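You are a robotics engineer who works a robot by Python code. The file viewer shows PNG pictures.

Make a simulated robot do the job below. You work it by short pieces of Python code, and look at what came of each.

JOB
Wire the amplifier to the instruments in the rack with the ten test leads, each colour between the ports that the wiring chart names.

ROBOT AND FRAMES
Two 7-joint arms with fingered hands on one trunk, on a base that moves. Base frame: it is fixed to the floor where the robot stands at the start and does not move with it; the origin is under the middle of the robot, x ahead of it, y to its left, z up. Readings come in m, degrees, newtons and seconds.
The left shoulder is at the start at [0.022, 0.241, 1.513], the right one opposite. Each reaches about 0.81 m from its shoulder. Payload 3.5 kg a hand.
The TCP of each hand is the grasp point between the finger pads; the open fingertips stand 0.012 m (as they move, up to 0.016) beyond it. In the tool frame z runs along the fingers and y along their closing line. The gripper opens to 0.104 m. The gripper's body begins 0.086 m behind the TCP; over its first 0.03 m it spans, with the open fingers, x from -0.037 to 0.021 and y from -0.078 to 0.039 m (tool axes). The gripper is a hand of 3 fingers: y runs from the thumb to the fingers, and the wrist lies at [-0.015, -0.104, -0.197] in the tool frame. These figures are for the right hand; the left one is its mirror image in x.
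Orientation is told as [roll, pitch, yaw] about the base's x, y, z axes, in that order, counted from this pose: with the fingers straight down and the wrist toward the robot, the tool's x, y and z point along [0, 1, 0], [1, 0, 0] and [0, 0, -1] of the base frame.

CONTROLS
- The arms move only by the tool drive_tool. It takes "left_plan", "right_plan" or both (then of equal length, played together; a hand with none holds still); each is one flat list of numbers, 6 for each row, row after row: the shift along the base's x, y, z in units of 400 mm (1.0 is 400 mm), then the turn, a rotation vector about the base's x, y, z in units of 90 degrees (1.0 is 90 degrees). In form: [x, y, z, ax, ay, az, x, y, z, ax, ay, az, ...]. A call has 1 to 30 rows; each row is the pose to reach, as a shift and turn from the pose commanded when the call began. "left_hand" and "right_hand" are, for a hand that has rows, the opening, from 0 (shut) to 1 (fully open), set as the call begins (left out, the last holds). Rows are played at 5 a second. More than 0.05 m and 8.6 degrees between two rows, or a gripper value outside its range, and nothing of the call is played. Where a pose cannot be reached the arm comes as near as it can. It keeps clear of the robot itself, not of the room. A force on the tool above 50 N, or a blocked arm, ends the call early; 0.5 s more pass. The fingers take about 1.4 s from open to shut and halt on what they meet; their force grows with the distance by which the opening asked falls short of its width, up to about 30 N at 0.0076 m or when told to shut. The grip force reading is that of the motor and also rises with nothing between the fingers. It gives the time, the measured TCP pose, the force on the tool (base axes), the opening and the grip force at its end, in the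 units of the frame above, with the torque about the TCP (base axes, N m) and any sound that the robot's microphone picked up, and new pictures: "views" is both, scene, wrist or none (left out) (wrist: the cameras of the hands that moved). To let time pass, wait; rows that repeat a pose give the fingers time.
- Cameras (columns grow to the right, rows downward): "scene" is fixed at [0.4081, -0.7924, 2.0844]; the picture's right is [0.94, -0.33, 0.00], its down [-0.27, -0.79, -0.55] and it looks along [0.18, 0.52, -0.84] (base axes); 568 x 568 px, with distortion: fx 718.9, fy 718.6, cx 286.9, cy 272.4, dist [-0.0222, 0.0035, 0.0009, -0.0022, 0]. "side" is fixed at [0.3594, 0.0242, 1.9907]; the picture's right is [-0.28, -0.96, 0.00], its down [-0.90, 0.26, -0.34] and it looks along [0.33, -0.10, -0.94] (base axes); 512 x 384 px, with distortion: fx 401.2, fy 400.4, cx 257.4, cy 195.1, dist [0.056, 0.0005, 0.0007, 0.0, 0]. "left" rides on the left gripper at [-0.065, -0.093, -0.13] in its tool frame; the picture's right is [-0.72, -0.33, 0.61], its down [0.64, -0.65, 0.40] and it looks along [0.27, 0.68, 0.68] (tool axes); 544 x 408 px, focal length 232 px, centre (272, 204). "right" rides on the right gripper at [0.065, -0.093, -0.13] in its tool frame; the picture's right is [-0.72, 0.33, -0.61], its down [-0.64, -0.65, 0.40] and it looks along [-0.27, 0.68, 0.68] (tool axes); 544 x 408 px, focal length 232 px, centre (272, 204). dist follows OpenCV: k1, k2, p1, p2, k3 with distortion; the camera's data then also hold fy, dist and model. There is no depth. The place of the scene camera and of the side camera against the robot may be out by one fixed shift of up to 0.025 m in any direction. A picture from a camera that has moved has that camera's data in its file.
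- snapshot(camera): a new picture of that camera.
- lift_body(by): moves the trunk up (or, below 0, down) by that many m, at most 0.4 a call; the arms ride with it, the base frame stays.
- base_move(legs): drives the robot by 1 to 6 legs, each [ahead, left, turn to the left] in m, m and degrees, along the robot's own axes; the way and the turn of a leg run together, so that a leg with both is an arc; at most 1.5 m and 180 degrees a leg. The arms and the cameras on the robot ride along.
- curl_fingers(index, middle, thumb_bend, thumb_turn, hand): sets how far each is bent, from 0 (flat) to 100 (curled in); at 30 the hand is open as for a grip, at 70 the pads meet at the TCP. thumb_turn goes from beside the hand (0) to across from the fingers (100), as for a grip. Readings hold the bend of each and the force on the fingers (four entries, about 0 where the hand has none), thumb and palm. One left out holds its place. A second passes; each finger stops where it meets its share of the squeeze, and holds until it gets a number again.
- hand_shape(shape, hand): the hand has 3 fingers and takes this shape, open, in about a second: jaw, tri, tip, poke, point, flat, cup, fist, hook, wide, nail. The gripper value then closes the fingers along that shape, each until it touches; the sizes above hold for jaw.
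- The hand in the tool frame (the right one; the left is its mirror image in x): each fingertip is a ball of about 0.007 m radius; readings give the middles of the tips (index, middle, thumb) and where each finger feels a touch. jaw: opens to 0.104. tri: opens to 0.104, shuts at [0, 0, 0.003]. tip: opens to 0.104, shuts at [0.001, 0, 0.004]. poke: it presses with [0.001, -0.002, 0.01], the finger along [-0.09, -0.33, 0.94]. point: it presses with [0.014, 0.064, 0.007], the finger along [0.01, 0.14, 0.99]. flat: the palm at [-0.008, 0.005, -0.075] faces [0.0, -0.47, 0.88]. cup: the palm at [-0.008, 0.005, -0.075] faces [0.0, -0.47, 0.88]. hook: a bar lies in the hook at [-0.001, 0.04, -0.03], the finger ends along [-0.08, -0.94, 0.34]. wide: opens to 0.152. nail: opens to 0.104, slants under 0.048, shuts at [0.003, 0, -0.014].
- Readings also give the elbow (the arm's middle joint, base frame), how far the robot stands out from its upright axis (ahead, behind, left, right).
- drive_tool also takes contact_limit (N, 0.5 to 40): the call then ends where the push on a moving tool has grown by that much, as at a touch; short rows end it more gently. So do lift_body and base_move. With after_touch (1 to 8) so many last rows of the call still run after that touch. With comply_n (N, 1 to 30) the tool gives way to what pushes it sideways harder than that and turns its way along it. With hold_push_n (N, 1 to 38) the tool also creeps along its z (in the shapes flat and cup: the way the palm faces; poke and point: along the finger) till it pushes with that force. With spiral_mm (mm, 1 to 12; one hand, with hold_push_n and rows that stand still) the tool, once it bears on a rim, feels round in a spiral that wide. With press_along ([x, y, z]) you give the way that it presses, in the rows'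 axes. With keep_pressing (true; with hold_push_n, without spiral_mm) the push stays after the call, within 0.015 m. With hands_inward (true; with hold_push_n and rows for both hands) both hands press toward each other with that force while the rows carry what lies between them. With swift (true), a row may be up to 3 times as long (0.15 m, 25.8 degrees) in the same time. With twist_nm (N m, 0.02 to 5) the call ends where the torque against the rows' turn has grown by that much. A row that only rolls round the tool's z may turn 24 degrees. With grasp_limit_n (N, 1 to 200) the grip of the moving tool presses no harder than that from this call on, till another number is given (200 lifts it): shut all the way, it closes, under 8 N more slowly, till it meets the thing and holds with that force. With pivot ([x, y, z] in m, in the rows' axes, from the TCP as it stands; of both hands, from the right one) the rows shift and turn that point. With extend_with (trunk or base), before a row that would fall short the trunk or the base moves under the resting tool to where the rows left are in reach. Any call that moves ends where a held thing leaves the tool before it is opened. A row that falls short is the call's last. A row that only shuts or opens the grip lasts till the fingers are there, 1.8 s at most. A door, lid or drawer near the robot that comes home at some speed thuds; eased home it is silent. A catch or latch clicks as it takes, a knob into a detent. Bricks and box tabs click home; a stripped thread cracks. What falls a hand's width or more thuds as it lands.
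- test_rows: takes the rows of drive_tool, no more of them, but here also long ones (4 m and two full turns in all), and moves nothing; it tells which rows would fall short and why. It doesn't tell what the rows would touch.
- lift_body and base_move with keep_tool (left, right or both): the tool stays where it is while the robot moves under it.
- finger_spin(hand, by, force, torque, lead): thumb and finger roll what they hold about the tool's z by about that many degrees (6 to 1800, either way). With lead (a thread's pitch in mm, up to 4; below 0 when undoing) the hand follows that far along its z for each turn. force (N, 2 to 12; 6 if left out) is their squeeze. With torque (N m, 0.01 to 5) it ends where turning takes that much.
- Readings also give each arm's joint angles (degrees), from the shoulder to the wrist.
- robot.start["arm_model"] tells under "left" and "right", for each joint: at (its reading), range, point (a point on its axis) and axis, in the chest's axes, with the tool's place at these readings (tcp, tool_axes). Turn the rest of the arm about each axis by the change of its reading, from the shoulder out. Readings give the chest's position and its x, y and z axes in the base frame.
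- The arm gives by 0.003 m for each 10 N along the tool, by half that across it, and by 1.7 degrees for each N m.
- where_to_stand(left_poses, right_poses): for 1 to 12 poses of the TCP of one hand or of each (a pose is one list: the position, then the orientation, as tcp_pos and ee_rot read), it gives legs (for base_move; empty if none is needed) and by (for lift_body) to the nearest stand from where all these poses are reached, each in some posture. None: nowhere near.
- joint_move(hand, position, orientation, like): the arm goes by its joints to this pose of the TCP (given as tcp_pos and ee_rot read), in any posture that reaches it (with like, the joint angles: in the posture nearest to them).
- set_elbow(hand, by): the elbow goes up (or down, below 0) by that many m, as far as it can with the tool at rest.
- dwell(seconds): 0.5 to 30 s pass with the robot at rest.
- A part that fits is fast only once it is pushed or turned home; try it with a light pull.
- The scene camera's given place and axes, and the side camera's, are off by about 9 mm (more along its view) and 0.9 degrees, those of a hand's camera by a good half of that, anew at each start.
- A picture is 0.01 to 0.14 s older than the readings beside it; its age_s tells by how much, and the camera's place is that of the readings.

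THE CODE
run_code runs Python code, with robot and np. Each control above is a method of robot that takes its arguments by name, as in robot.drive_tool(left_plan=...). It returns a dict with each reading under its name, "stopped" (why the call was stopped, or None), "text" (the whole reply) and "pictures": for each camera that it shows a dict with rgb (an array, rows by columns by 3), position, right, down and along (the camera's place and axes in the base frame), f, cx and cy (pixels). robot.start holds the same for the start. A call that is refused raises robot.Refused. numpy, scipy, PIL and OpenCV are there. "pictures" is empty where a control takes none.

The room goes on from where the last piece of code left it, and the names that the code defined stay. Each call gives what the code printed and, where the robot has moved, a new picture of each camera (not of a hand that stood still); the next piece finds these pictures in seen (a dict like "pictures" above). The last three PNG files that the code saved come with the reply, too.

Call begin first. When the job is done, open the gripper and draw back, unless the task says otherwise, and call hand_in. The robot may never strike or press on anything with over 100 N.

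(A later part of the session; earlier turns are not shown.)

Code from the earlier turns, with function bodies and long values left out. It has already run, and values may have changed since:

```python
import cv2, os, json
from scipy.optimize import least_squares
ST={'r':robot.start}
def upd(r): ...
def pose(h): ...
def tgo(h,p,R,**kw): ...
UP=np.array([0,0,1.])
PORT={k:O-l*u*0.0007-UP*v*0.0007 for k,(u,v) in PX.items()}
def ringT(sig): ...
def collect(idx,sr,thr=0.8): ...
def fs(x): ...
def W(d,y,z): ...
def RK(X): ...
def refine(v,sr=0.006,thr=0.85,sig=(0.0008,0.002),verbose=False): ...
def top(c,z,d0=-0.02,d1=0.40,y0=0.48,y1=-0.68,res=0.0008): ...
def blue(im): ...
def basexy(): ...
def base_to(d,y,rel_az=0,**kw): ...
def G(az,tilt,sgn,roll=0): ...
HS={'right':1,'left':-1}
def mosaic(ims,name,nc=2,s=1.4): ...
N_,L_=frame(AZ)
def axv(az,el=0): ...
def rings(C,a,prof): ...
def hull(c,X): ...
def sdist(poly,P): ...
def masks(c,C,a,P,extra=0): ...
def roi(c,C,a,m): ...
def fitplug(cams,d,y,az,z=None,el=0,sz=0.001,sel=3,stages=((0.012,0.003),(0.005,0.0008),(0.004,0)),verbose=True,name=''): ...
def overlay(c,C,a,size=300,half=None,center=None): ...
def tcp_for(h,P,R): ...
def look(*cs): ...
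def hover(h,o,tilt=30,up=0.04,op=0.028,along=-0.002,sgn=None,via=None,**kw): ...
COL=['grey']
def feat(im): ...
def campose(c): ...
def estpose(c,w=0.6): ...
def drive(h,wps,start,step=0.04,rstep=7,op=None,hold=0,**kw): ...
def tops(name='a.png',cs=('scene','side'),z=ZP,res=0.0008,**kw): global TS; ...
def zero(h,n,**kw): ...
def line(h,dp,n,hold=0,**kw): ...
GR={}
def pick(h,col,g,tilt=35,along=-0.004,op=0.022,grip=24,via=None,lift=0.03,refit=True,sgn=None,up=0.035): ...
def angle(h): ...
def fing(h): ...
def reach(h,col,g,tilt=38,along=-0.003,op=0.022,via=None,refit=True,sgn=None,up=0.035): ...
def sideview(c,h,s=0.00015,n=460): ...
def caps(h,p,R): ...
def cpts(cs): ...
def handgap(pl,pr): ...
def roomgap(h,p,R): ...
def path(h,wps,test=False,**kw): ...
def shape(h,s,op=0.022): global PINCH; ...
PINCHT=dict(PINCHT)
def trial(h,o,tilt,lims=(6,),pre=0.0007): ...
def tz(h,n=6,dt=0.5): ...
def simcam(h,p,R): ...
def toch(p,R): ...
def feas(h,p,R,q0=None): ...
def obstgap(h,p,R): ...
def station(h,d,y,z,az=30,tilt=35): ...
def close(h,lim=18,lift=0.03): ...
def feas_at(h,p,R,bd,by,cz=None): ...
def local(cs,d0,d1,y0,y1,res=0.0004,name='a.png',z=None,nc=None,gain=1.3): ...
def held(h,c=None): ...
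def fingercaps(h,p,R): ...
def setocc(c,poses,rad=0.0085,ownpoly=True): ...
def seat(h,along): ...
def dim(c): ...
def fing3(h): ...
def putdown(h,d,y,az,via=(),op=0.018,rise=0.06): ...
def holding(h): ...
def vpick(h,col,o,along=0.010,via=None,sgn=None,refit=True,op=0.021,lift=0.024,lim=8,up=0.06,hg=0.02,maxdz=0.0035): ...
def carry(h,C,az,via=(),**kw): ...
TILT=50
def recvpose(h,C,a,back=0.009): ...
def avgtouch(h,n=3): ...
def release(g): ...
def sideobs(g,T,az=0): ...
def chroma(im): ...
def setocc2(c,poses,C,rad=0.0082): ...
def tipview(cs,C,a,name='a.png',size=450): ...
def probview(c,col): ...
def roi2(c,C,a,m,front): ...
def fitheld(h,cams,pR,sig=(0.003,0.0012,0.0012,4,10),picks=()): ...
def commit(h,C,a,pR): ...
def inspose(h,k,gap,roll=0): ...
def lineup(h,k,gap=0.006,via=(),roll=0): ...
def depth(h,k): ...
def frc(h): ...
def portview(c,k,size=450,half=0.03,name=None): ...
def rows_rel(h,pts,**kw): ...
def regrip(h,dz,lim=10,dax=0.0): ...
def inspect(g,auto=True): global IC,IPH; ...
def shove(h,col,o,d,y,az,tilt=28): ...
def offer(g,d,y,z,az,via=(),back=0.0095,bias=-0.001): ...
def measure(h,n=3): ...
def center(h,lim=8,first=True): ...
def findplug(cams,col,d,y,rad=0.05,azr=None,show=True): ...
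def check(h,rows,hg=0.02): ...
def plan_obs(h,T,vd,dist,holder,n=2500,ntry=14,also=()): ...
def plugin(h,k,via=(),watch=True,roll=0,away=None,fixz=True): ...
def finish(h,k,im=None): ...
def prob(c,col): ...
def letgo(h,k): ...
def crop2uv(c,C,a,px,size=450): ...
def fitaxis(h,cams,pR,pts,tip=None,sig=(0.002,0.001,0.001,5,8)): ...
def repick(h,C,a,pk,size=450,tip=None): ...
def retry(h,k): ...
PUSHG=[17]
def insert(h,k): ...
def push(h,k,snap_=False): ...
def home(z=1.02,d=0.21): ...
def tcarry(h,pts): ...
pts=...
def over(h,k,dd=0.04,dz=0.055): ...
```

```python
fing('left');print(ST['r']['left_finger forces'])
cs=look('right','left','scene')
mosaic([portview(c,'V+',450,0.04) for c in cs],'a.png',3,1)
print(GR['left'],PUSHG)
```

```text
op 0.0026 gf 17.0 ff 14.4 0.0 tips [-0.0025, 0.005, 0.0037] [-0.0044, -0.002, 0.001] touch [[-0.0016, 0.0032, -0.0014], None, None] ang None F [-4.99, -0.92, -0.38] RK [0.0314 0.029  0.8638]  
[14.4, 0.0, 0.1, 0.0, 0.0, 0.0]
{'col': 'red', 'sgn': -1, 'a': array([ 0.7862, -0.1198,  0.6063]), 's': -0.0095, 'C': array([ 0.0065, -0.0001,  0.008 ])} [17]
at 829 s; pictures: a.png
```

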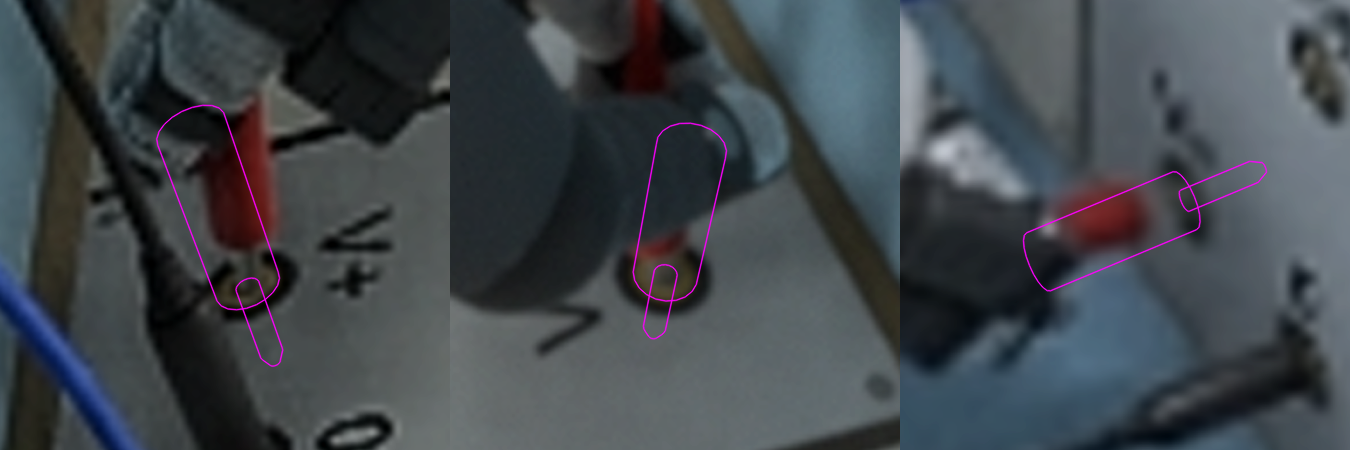

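```python
T=PORT['V+']-N_*0.03+UP*0.005
ob=plan_obs('right',T,(0.55,-1,0.12),0.15,pose('left'),n=6000)
print(ob and RK(ob[0]))
if ob:
    path('right',[ob],hg=0.008)
c=look('right')[0]
print(RK(c['position']))
im=overlay(c,PORT['V+']-N_*0.015,N_,800,half=0.055*c['f']/np.linalg.norm(T-c['position']),center=T)
mosaic([im],'a.png',1,1)
```

```text
[ 0.1326 -0.0113  0.8944]
[ 0.1296 -0.1811  0.8908]
at 832 s; pictures: scene, right, side, a.png
```

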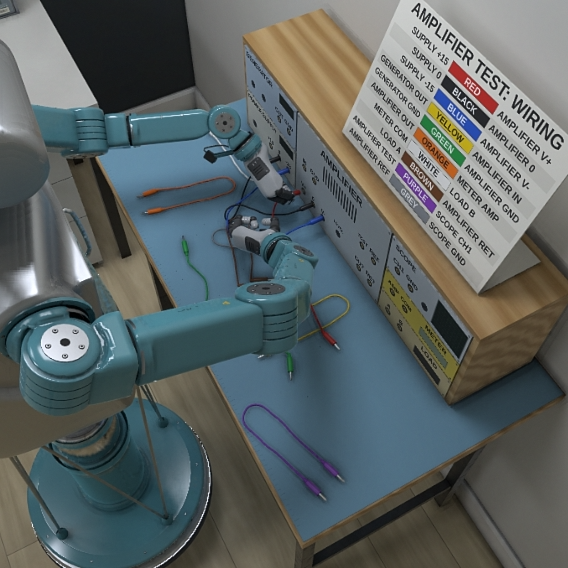

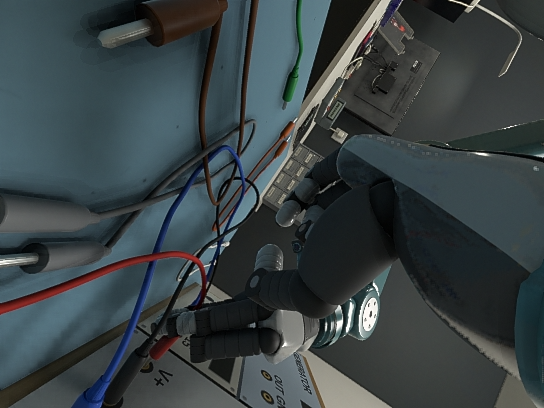

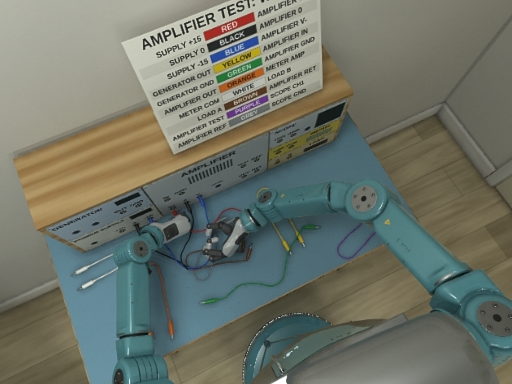

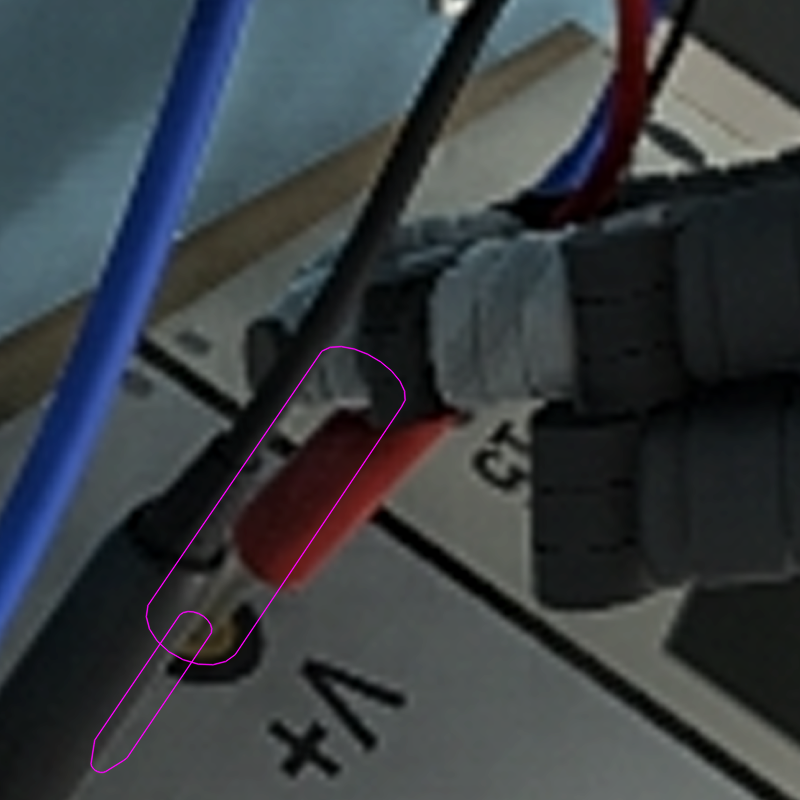

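```python
def watch(g,k,size=450,half=0.045):
    c=look(g)[0];T=PORT[k]-N_*0.022
    return overlay(c,PORT[k]-N_*0.022,N_,size,half=half*c['f']/np.linalg.norm(T-c['position']),center=T)
ims=[watch('right','V+')]
for i in range(2):
    line('left',-UP*0.003,3,hold=2);fing('left');print(frc('left'));ims.append(watch('right','V+'))
mosaic(ims,'a.png',3,1)
```

```text
op 0.0027 gf 17.2 ff 0.7 0.1 tips [-0.0019, 0.0039, 0.0024] [-0.0044, -0.002, 0.001] touch [[-0.0003, 0.0086, -0.0138], None, None] ang None F [-3.7, -0.35, -0.51] RK [0.0297 0.0283 0.8603]  
[ 3.7  0.3 -0.5]
 op 0.0027 gf 16.6 ff 1.2 0.0 tips [-0.0019, 0.0039, 0.0024] [-0.0049, -0.0002, -0.0001] touch [[0.0002, 0.0089, -0.0135], None, None] ang None F [-1.97, -0.13, 0.01] RK [0.0295 0.0282 0.8589]  
[2.  0.2 0. ]
at 835 s; pictures: scene, left, side, a.png
```

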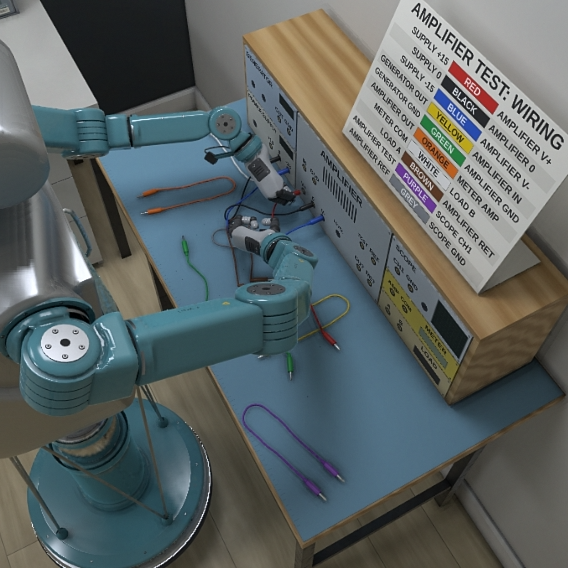

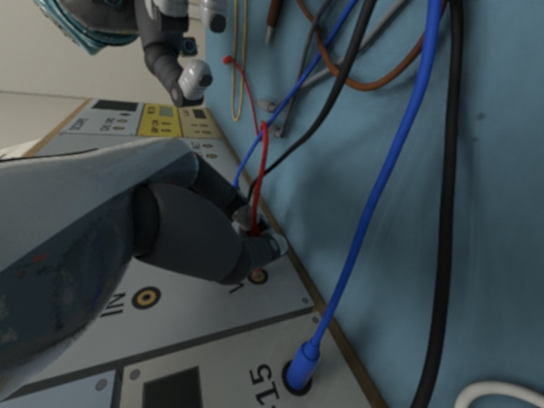

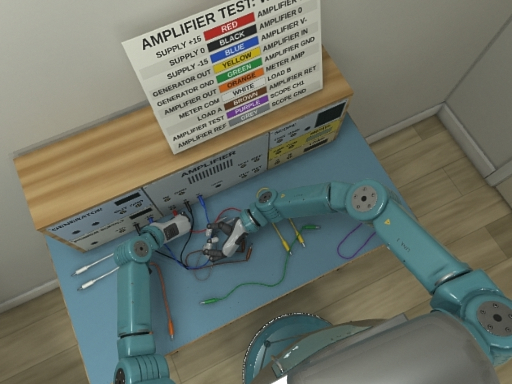

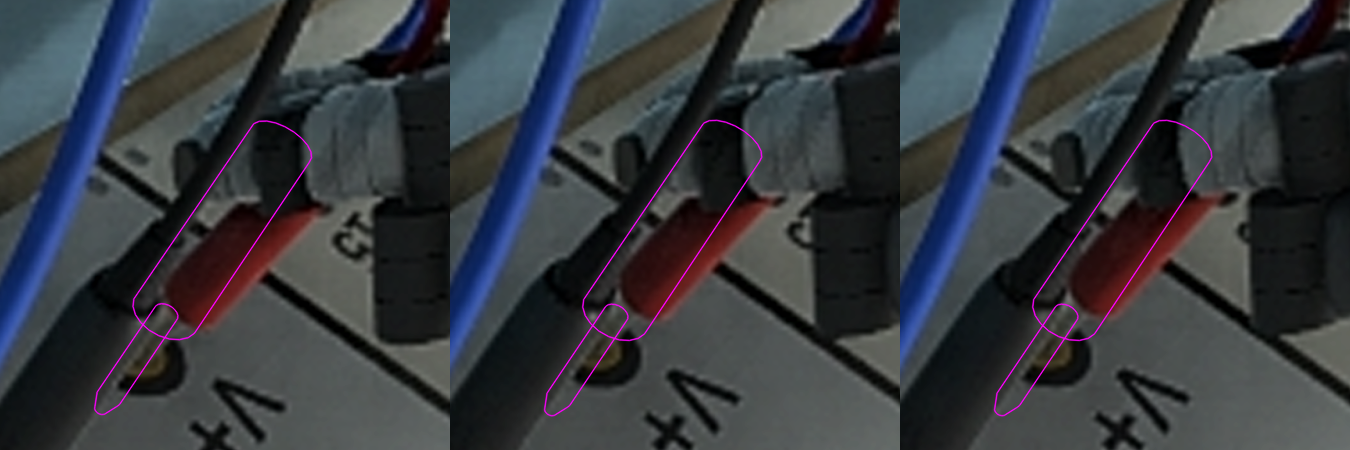

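```python
zero('left',4,left_hand=0.005/0.104,grasp_limit_n=6);fing('left');print(frc('left'))
ims=[ims[-1],watch('right','V+')]
mosaic(ims,'a.png',2,1)
```

```text
op 0.0053 gf 0.1 ff 0.4 0.0 tips [-0.0021, 0.0063, 0.0031] [-0.0053, -0.0034, 0.0005] touch [[-0.0001, 0.0138, -0.0171], None, None] ang None F [-1.16, -0.37, -0.99] RK [0.0289 0.0292 0.8591]  
[ 1.2 -0.2 -1. ]
at 836 s; pictures: scene, side, a.png
```

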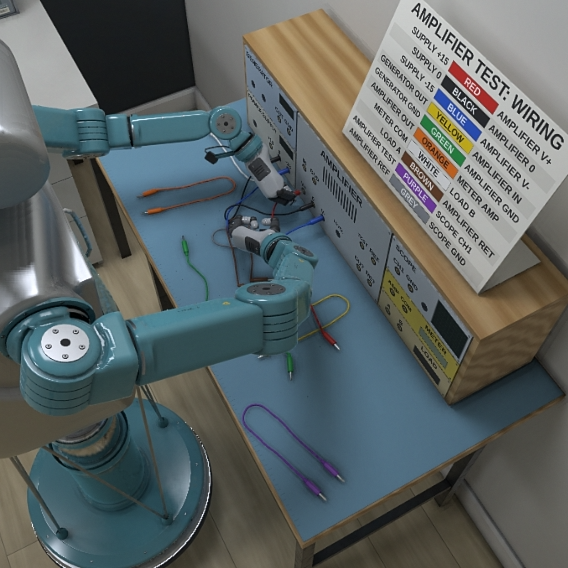

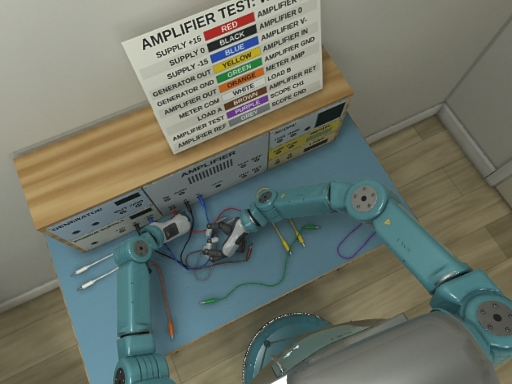

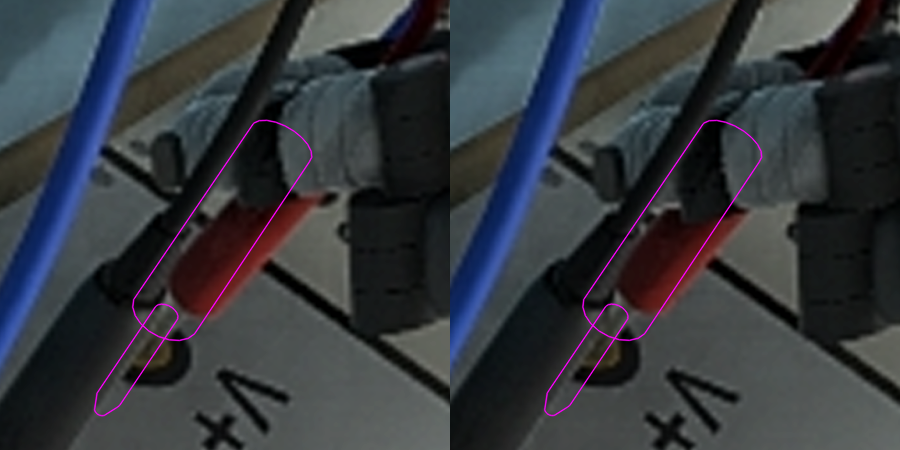

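```python
line('left',-L_*0.003,3,hold=2);fing('left');print(frc('left'))
ims=[ims[-1],watch('right','V+'),watch('left','V+')]
mosaic(ims,'a.png',3,1)
```

```text
op 0.0046 gf 0.1 ff 0.0 2.6 tips [-0.0021, 0.0063, 0.0031] [-0.0046, -0.0045, 0.0002] touch [None, None, [-0.0022, -0.0005, -0.0046]] ang None F [-0.87, 1.04, -0.85] RK [0.0289 0.027  0.8593]  
[ 0.7  1.2 -0.8]
at 837 s; pictures: scene, side, a.png
```

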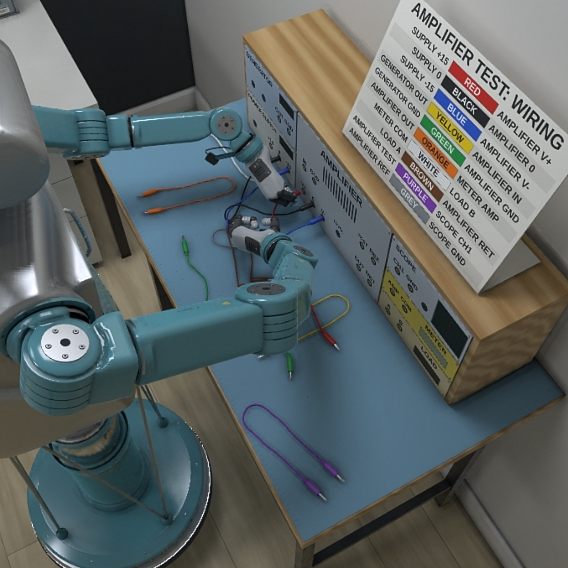

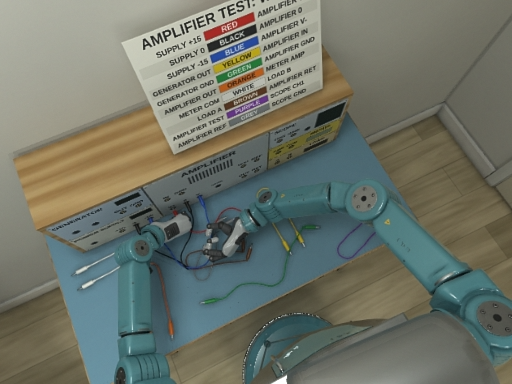

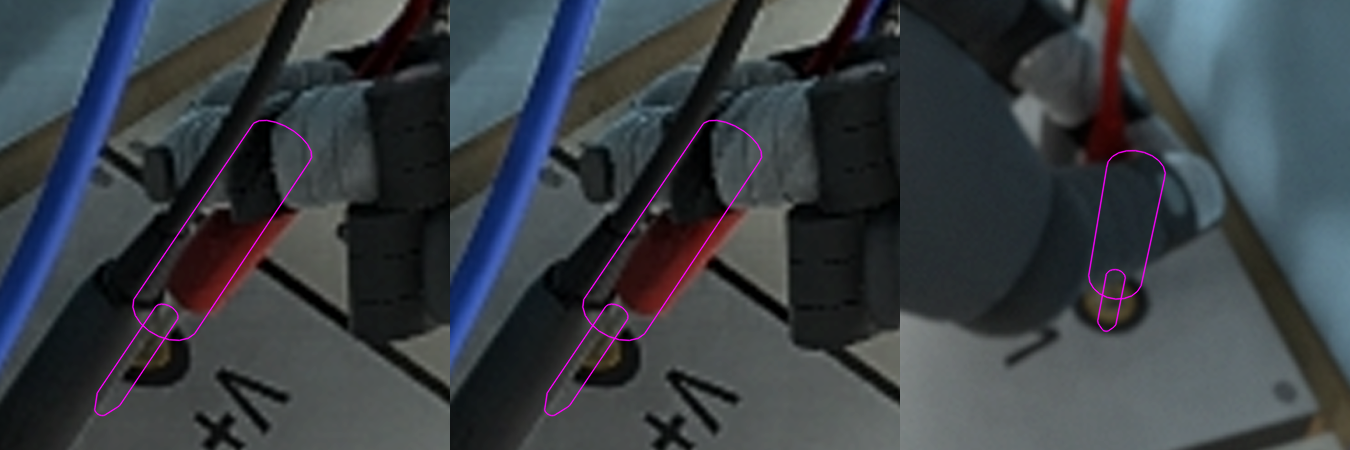

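```python
zero('left',3,left_hand=0.02/0.104);fing('left')
p,R=pose('left')
path('left',[(p+UP*0.03-N_*0.012,G(0,48,-1))],step=0.01,hg=0.008);fing('left')
cs=look('right','left','scene')
def fitsock(cams,k,col,holders=()):
    # plug with its pin in socket k: unknown depth, yaw, pitch
    COL[0]=col
    def mk(x):
        a=axv(x[1],x[2]);return PORT[k]+L_*x[3]/1000+UP*x[4]/1000+a*(x[0]/1000-0.031),a
    x=np.array([5.,0,0,0,0])
    for m,ex in((0.008,0.0012),(0.005,0)):
        C,a=mk(x);dat=[]
        for c in cams:
            setocc2(c,{h:(estpose(c) if c['cam']==h else pose(h)) for h in('left','right')},C)
            r=roi(c,C,a,m)
            if r is None:continue
            P=r[0];pb=prob(c,col);e=ex*c['f']/np.linalg.norm(C-c['position']);pp=cv2.GaussianBlur(pb,(0,0),e) if e>0 else pb
            dat.append((c,P,pp[P[:,1].astype(int),P[:,0].astype(int)],e))
        def f(x):
            C,a=mk(x);res=[]
            for c,P,F,e in dat:
                b,pn=masks(c,C,a,P,e);res.append((F-b)*16/np.sqrt(len(F)*0.25))
            return np.concatenate(res+[(x-[5,0,0,0,0])/np.array([10,15,15,0.5,0.5])])
        x=least_squares(f,x,x_scale=[1,3,3,1,1],max_nfev=20).x
    print('sock fit depth,az,el,dy,dz',np.round(x,1),[d[0]['cam'] for d in dat]);return mk(x)
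C,a=fitsock(cs[:2],'V+','red')
mosaic([overlay(c,C,a,450,half=0.04*c['f']/np.linalg.norm(C-c['position'])) for c in cs],'a.png',3,1)
```

```text
op 0.0194 gf 0.1 ff 0.0 0.0 tips [0.0008, 0.0171, 0.0044] [-0.0003, -0.0171, 0.0033] touch None ang None F [-0.29, 0.26, -0.39] RK [0.0288 0.0266 0.8596]  
 op 0.0194 gf 0.1 ff 0.0 0.0 tips [0.0008, 0.0171, 0.0044] [-0.0003, -0.0171, 0.0033] touch None ang None F [-0.1, 0.6, -0.4] RK [0.0399 0.0266 0.8889]  
sock fit depth,az,el,dy,dz [ 3.1  3.8 -0.1  0.2  0.4] ['right', 'left']
at 840 s; pictures: scene, left, side, a.png
```

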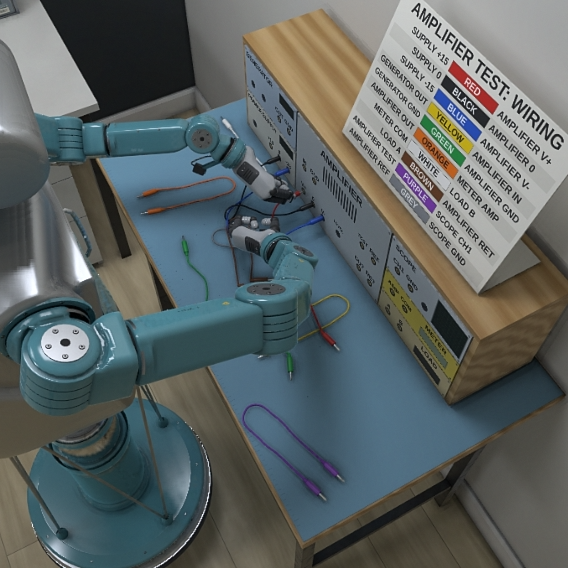

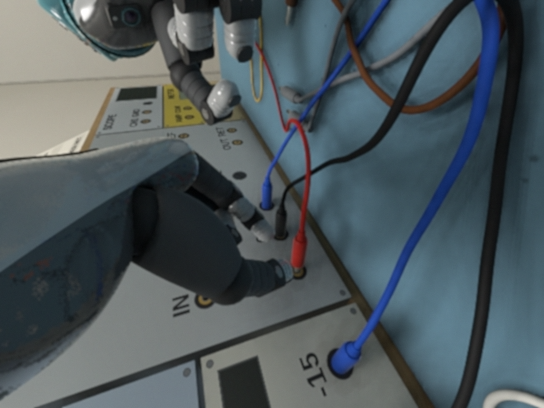

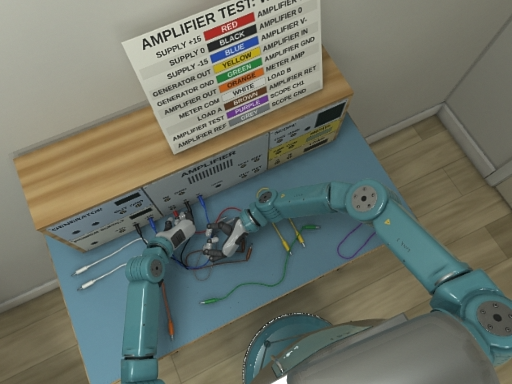

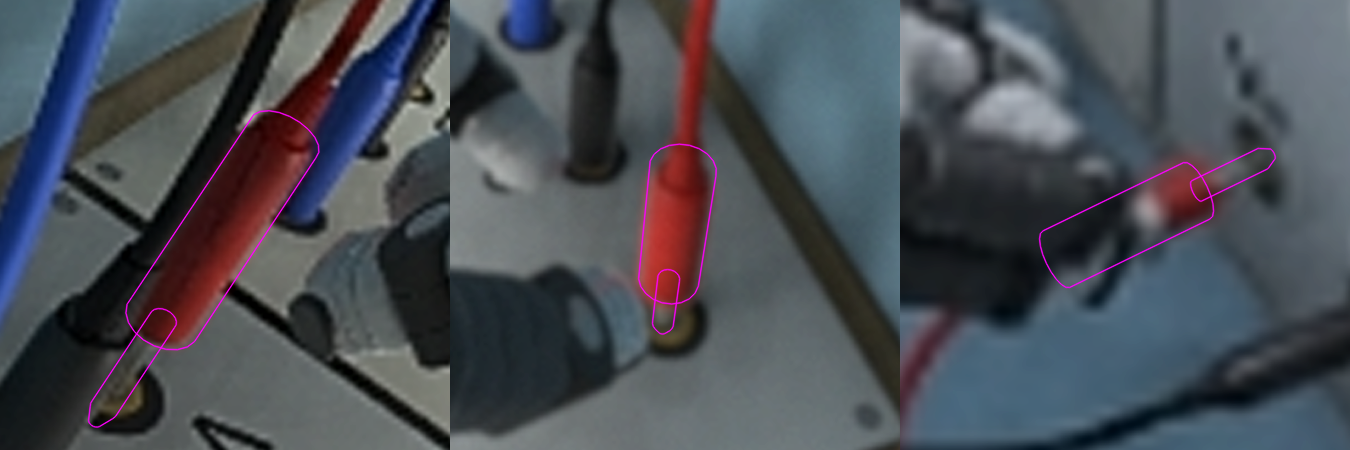

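```python
def repinch(h,k,C,a,s=-0.019,lim=10,col=None):
    R=G(0,TILT,HS[h]);p=C+a*s-R@PINCHT[h]
    c=look(h)[0];ph=estpose(c,0.75)
    r=drive(h,[(p+UP*0.012,R),(p,R)],ph,step=0.008,op=0.018/0.104,contact_limit=3.0)
    if r['stopped']:print(r['stopped'])
    zero(h,4,**{h+'_hand':0},grasp_limit_n=lim);fing(h)
    GR[h]=dict(col=col or GR[h]['col'],sgn=HS[h],a=R.T@a,s=s,C=PINCHT[h]-R.T@a*s)
repinch('left','V+',C,a)
print(avgtouch('left',3), frc('left'),depth('left','V+'))
mosaic([watch('right','V+'),watch('left','V+')],'a.png',2,1)
```

```text
op 0.0 gf 4.3 ff 0.5 1.2 tips [-0.0014, 0.0017, 0.0049] [-0.0001, -0.0108, 0.003] touch [[0.0019, 0.0013, 0.0076], None, [0.0028, -0.0062, 0.0077]] ang [82, 46] F [-0.26, 0.06, 0.08] RK [0.0489 0.0254 0.8678]  
[[ 0.0019  0.0016  0.0079]
 [ 0.0024 -0.0063  0.0071]
 [-0.0014  0.0017  0.0049]
 [-0.0001 -0.0108  0.003 ]] [ 0.   0.3 -0.2] [-0.0034  0.0004  0.0011]
at 844 s; pictures: scene, left, side, a.png
```

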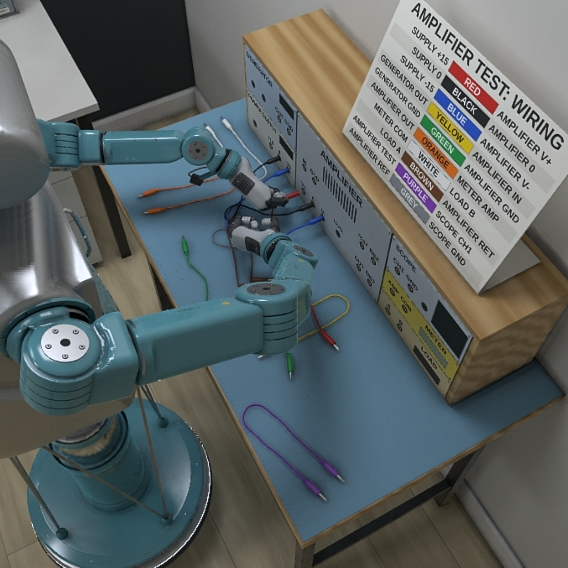

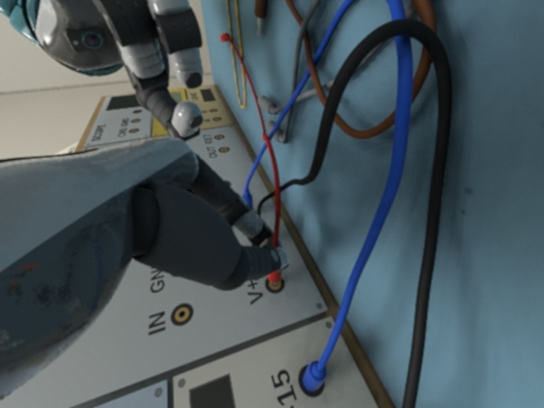

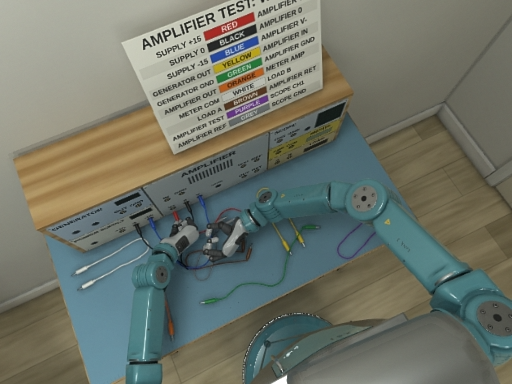

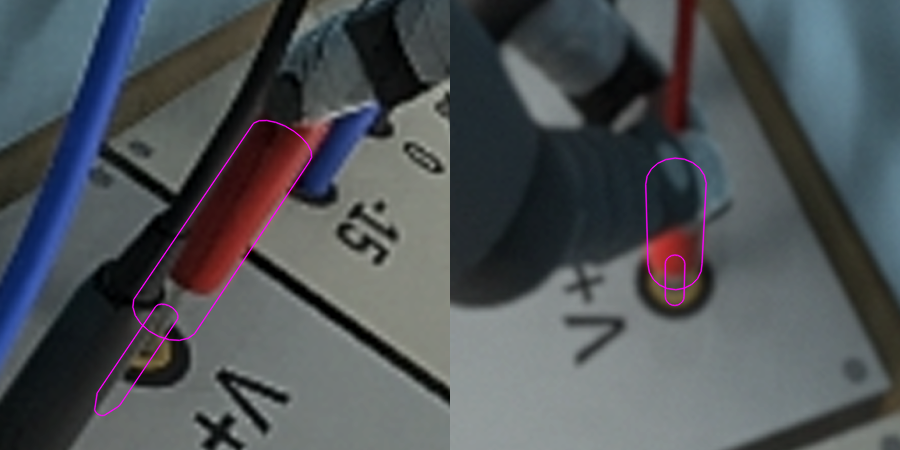

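```python
def ram(h,k,n=8,fmax=16):
    side=-HS[h]*L_
    for i in range(n):
        F=frc(h);st=0.004 if F[0]<7 else 0.002
        r=line(h,N_*st,3,hold=2);F=frc(h);sn='snap' in str(r.get('heard',''))
        print(' ram',depth(h,k),F,r[h+'_finger forces'][0],r[h+'_finger forces'][4],r.get(h+'_touch'),r.get('heard',''))
        if sn:return True
        if F[0]>fmax or depth(h,k)[0]<-0.021:break
    return False
ok=ram('left','V+',4)
mosaic([watch('right','V+'),watch('left','V+')],'a.png',2,1)
```

```text
ram [-0.0062  0.0013  0.0011] [2.7 0.3 0.2] 0.0 8.7 [None, None, [0.0023, -0.006, 0.006]] 
 ram [-0.0104 -0.0005  0.0004] [ 4.8 -0.3  0.2] 0.0 8.3 [None, None, [0.0023, -0.0076, 0.005]] 
 ram [-0.0115 -0.0009 -0.    ] [ 9.6 -0.5  0.4] 0.0 11.5 [None, None, [0.0019, -0.007, 0.0063]] 
 ram [-0.0108 -0.0001 -0.0003] [10.8 -0.4  0.5] 0.0 12.7 [None, None, [0.0032, -0.0069, 0.0061]]
at 850 s; pictures: scene, left, side, a.png
```

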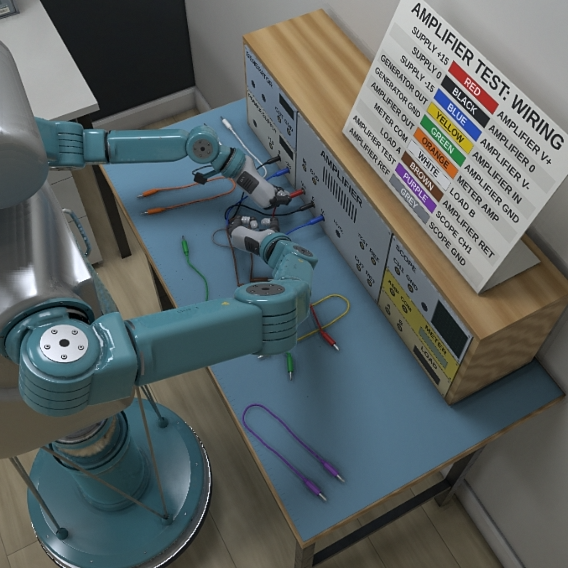

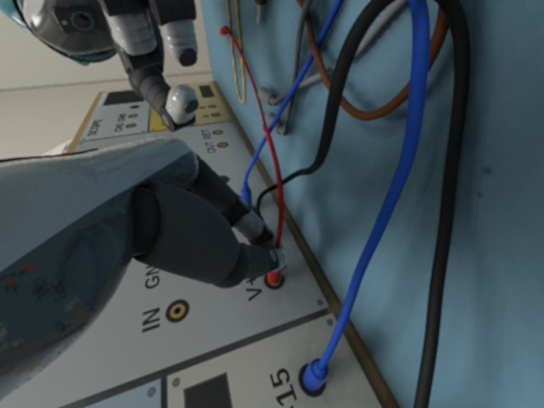

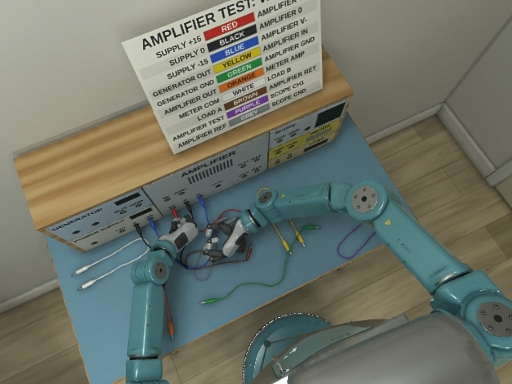

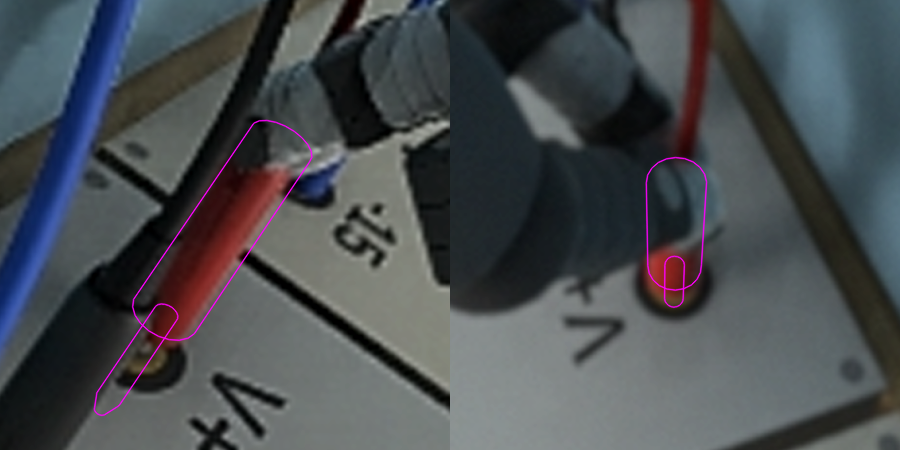

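```python
ok=ram('left','V+',5,fmax=19);print(ok)
mosaic([watch('right','V+'),watch('left','V+')],'a.png',2,1)
```

```text
ram [-0.0148 -0.0004  0.0001] [10.4 -1.4  0.4] 0.0 11.0 [None, None, [0.0021, -0.0065, 0.0065]] snap
True
at 851 s; pictures: scene, side, a.png
```

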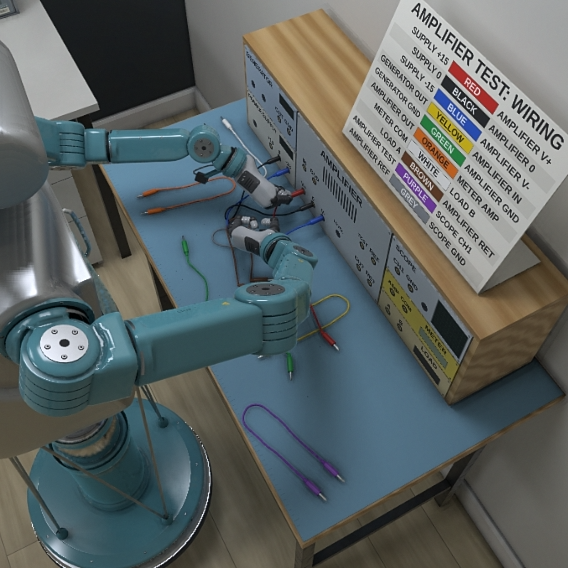

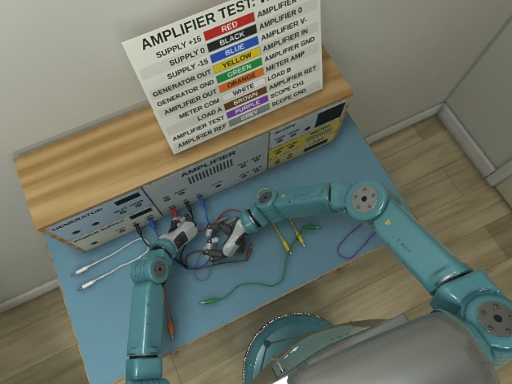

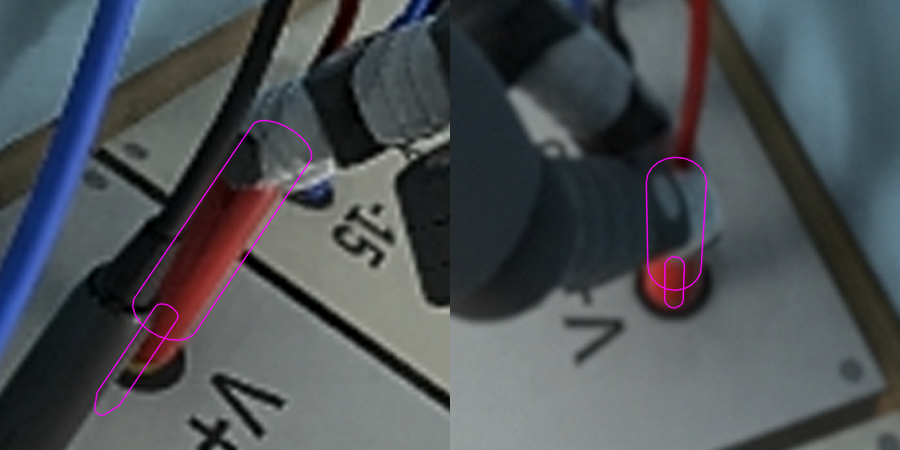

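```python
for i in range(2):
    if frc('left')[0]<15:
        r=line('left',N_*0.002,2,hold=2);print(depth('left','V+'),frc('left'),r.get('heard',''))
letgo('left','V+')
cs=look('right','left')
mosaic([portview(c,k,400,0.03) for k in('V+','A0') for c in cs],'b.png',4,1)
```

```text
[-0.0159 -0.0007  0.0007] [11.5 -0.8  0.1] 
[-0.016  -0.0011  0.0003] [15.3  0.2  1.4]
at 859 s; pictures: scene, left, side, b.png
```

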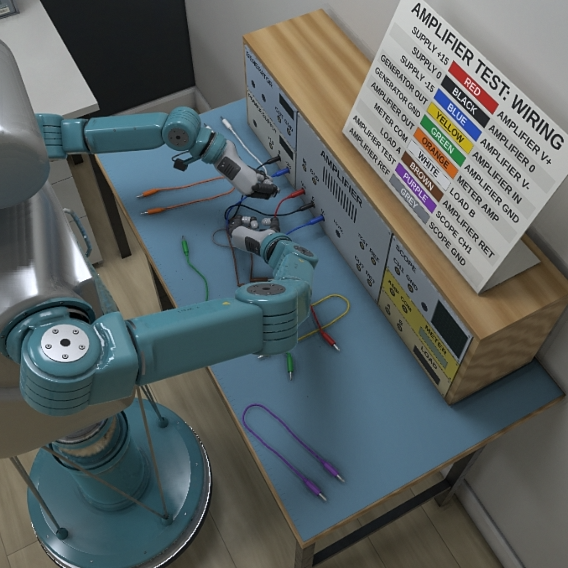

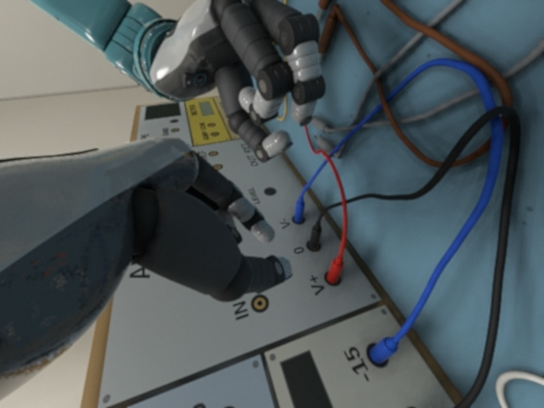

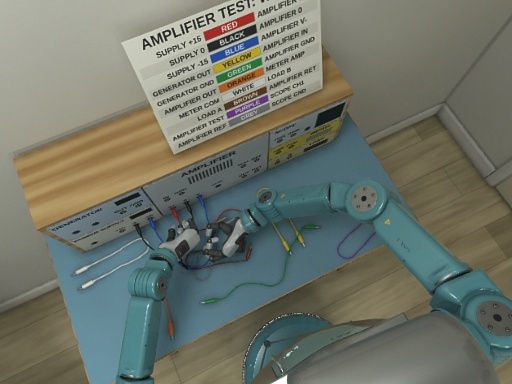

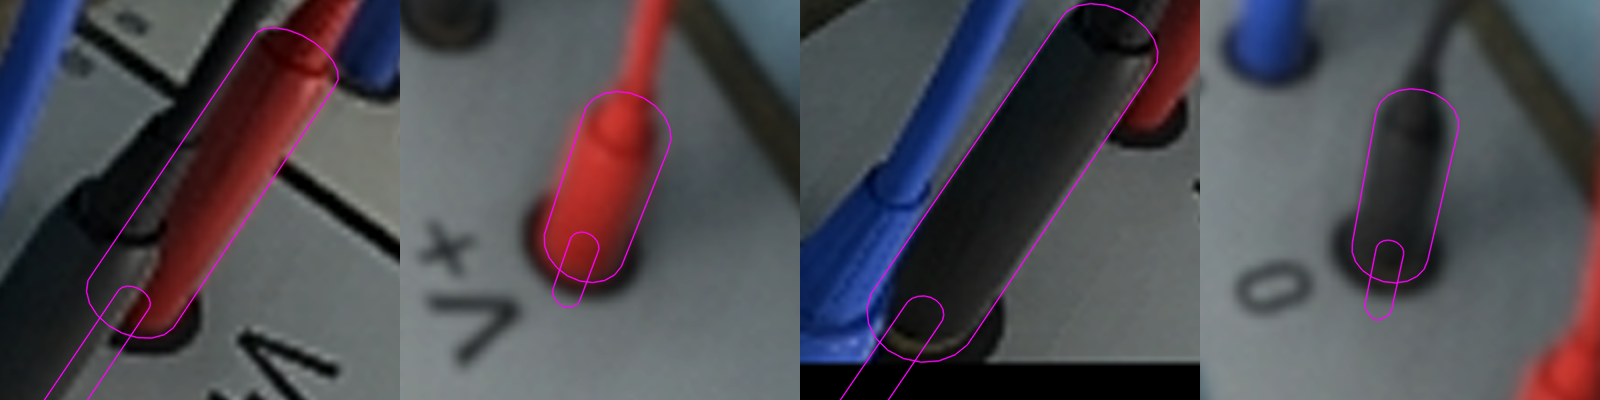

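```python
def press(h,k,fmax=14.5,need=False):
    sn=False
    for i in range(12):
        F=frc(h)
        if F[0]>=fmax and (sn or not need):break
        if F[0]>20 or depth(h,k)[0]<-0.022:break
        st=0.004 if F[0]<7 else 0.002
        r=line(h,N_*st,3,hold=2);s_='snap' in str(r.get('heard',''));sn=sn or s_
        print('  press',depth(h,k),frc(h),r[h+'_finger forces'][0],r[h+'_finger forces'][4],r.get('heard',''))
    return sn
def reseat(h,k,col,dep=0.016):
    C=PORT[k]+N_*(dep-0.031);R=G(0,TILT,HS[h]);p=C-N_*0.020-R@PINCHT[h]
    p0,R0=pose(h)
    path(h,[(p+UP*0.04-N_*0.02,R)],hg=0.008,op=0.018/0.104)
    repinch(h,k,C,N_,s=-0.020,col=col);press(h,k);letgo(h,k)
p,R=pose('right')
path('right',[(p+UP*0.06-L_*0.06,R),(W(0.16,-0.28,1.02),G(-10,30,1))],hg=0.008)
reseat('left','A0','black')
reseat('left','V-','blue')
```

```text
op 0.0002 gf 9.7 ff 2.0 2.5 tips [-0.0017, 0.0037, 0.0041] [-0.0011, -0.0074, 0.0026] touch [[0.0005, 0.0026, 0.008], None, [0.0024, -0.0059, 0.0084]] ang [74, 75] F [-1.25, -0.74, 0.52] RK [ 0.0373 -0.0146  0.8663]  
  press [-0.0149 -0.0014 -0.0019] [10.  -0.6  1.1] 5.8 8.3 
  press [-0.0166 -0.0014 -0.0011] [12.7 -0.2  1.4] 7.2 9.2 
  press [-0.0167 -0.0017 -0.0015] [16.7 -0.4  2. ] 8.6 10.9 
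 op 0.0 gf 10.2 ff 0.1 0.1 tips [-0.0032, 0.0054, 0.0053] [-0.001, -0.0081, 0.0038] touch None ang None F [-1.29, -0.71, 0.45] RK [ 0.0394 -0.0564  0.8672]  
  press [-0.0148 -0.     -0.0008] [ 8.6 -0.7  2.2] 0.1 1.5 
  press [-0.016   0.0007  0.0001] [11.1  0.3  1.4] 4.0 12.7 
  press [-0.0163  0.0005 -0.0002] [15.5  0.2  2.1] 5.0 15.7
at 895 s; pictures: scene, right, left, side
```

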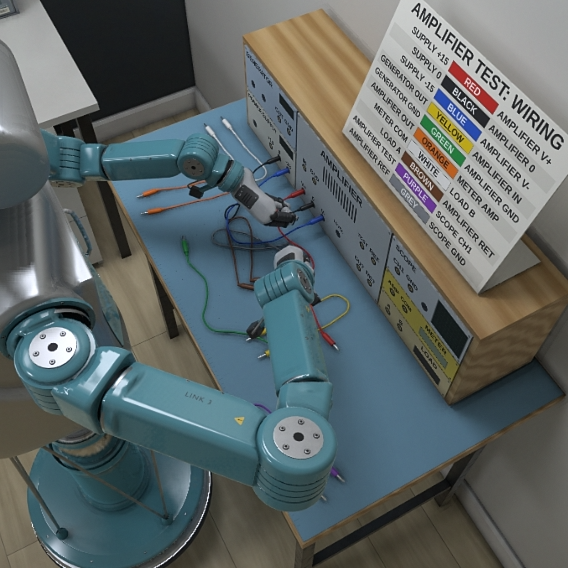

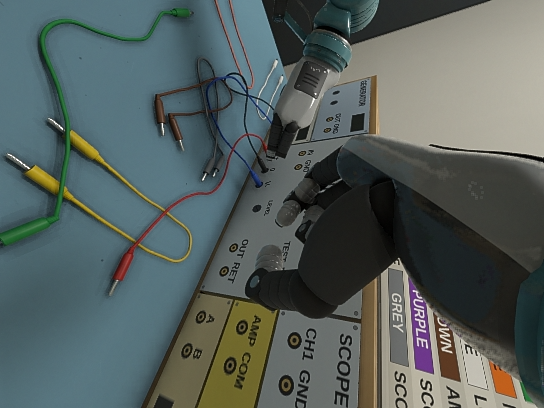

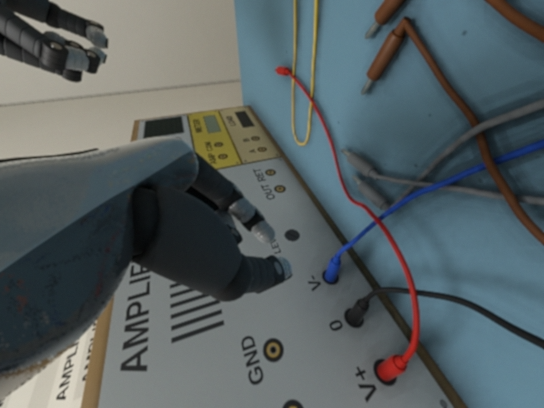

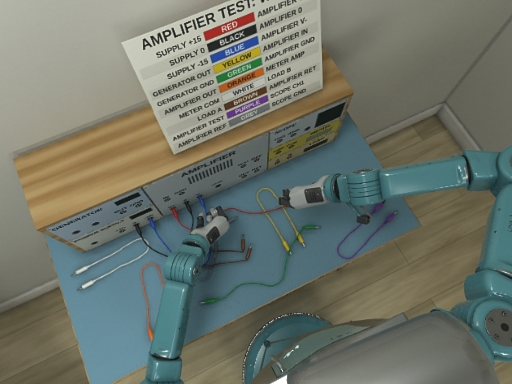

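```python
tgo('left',W(0.2,0.02,1.02),G(-5,35,-1))
tgo('right',W(0.18,-0.27,0.95),G(-70,0,1))
TS=look('right','scene','side')
o=findplug(TS[:1],'red',0.11,-0.29,rad=0.04)
local(TS,0.02,0.25,-0.15,-0.42,res=0.0006)
```

```text
red 0.78 d 0.1261 y -0.2913 z 0.8251 az -84.6 el 2.0 [('right', 0.64)]
at 899 s; pictures: scene, right, left, side, f.png, a.png
```

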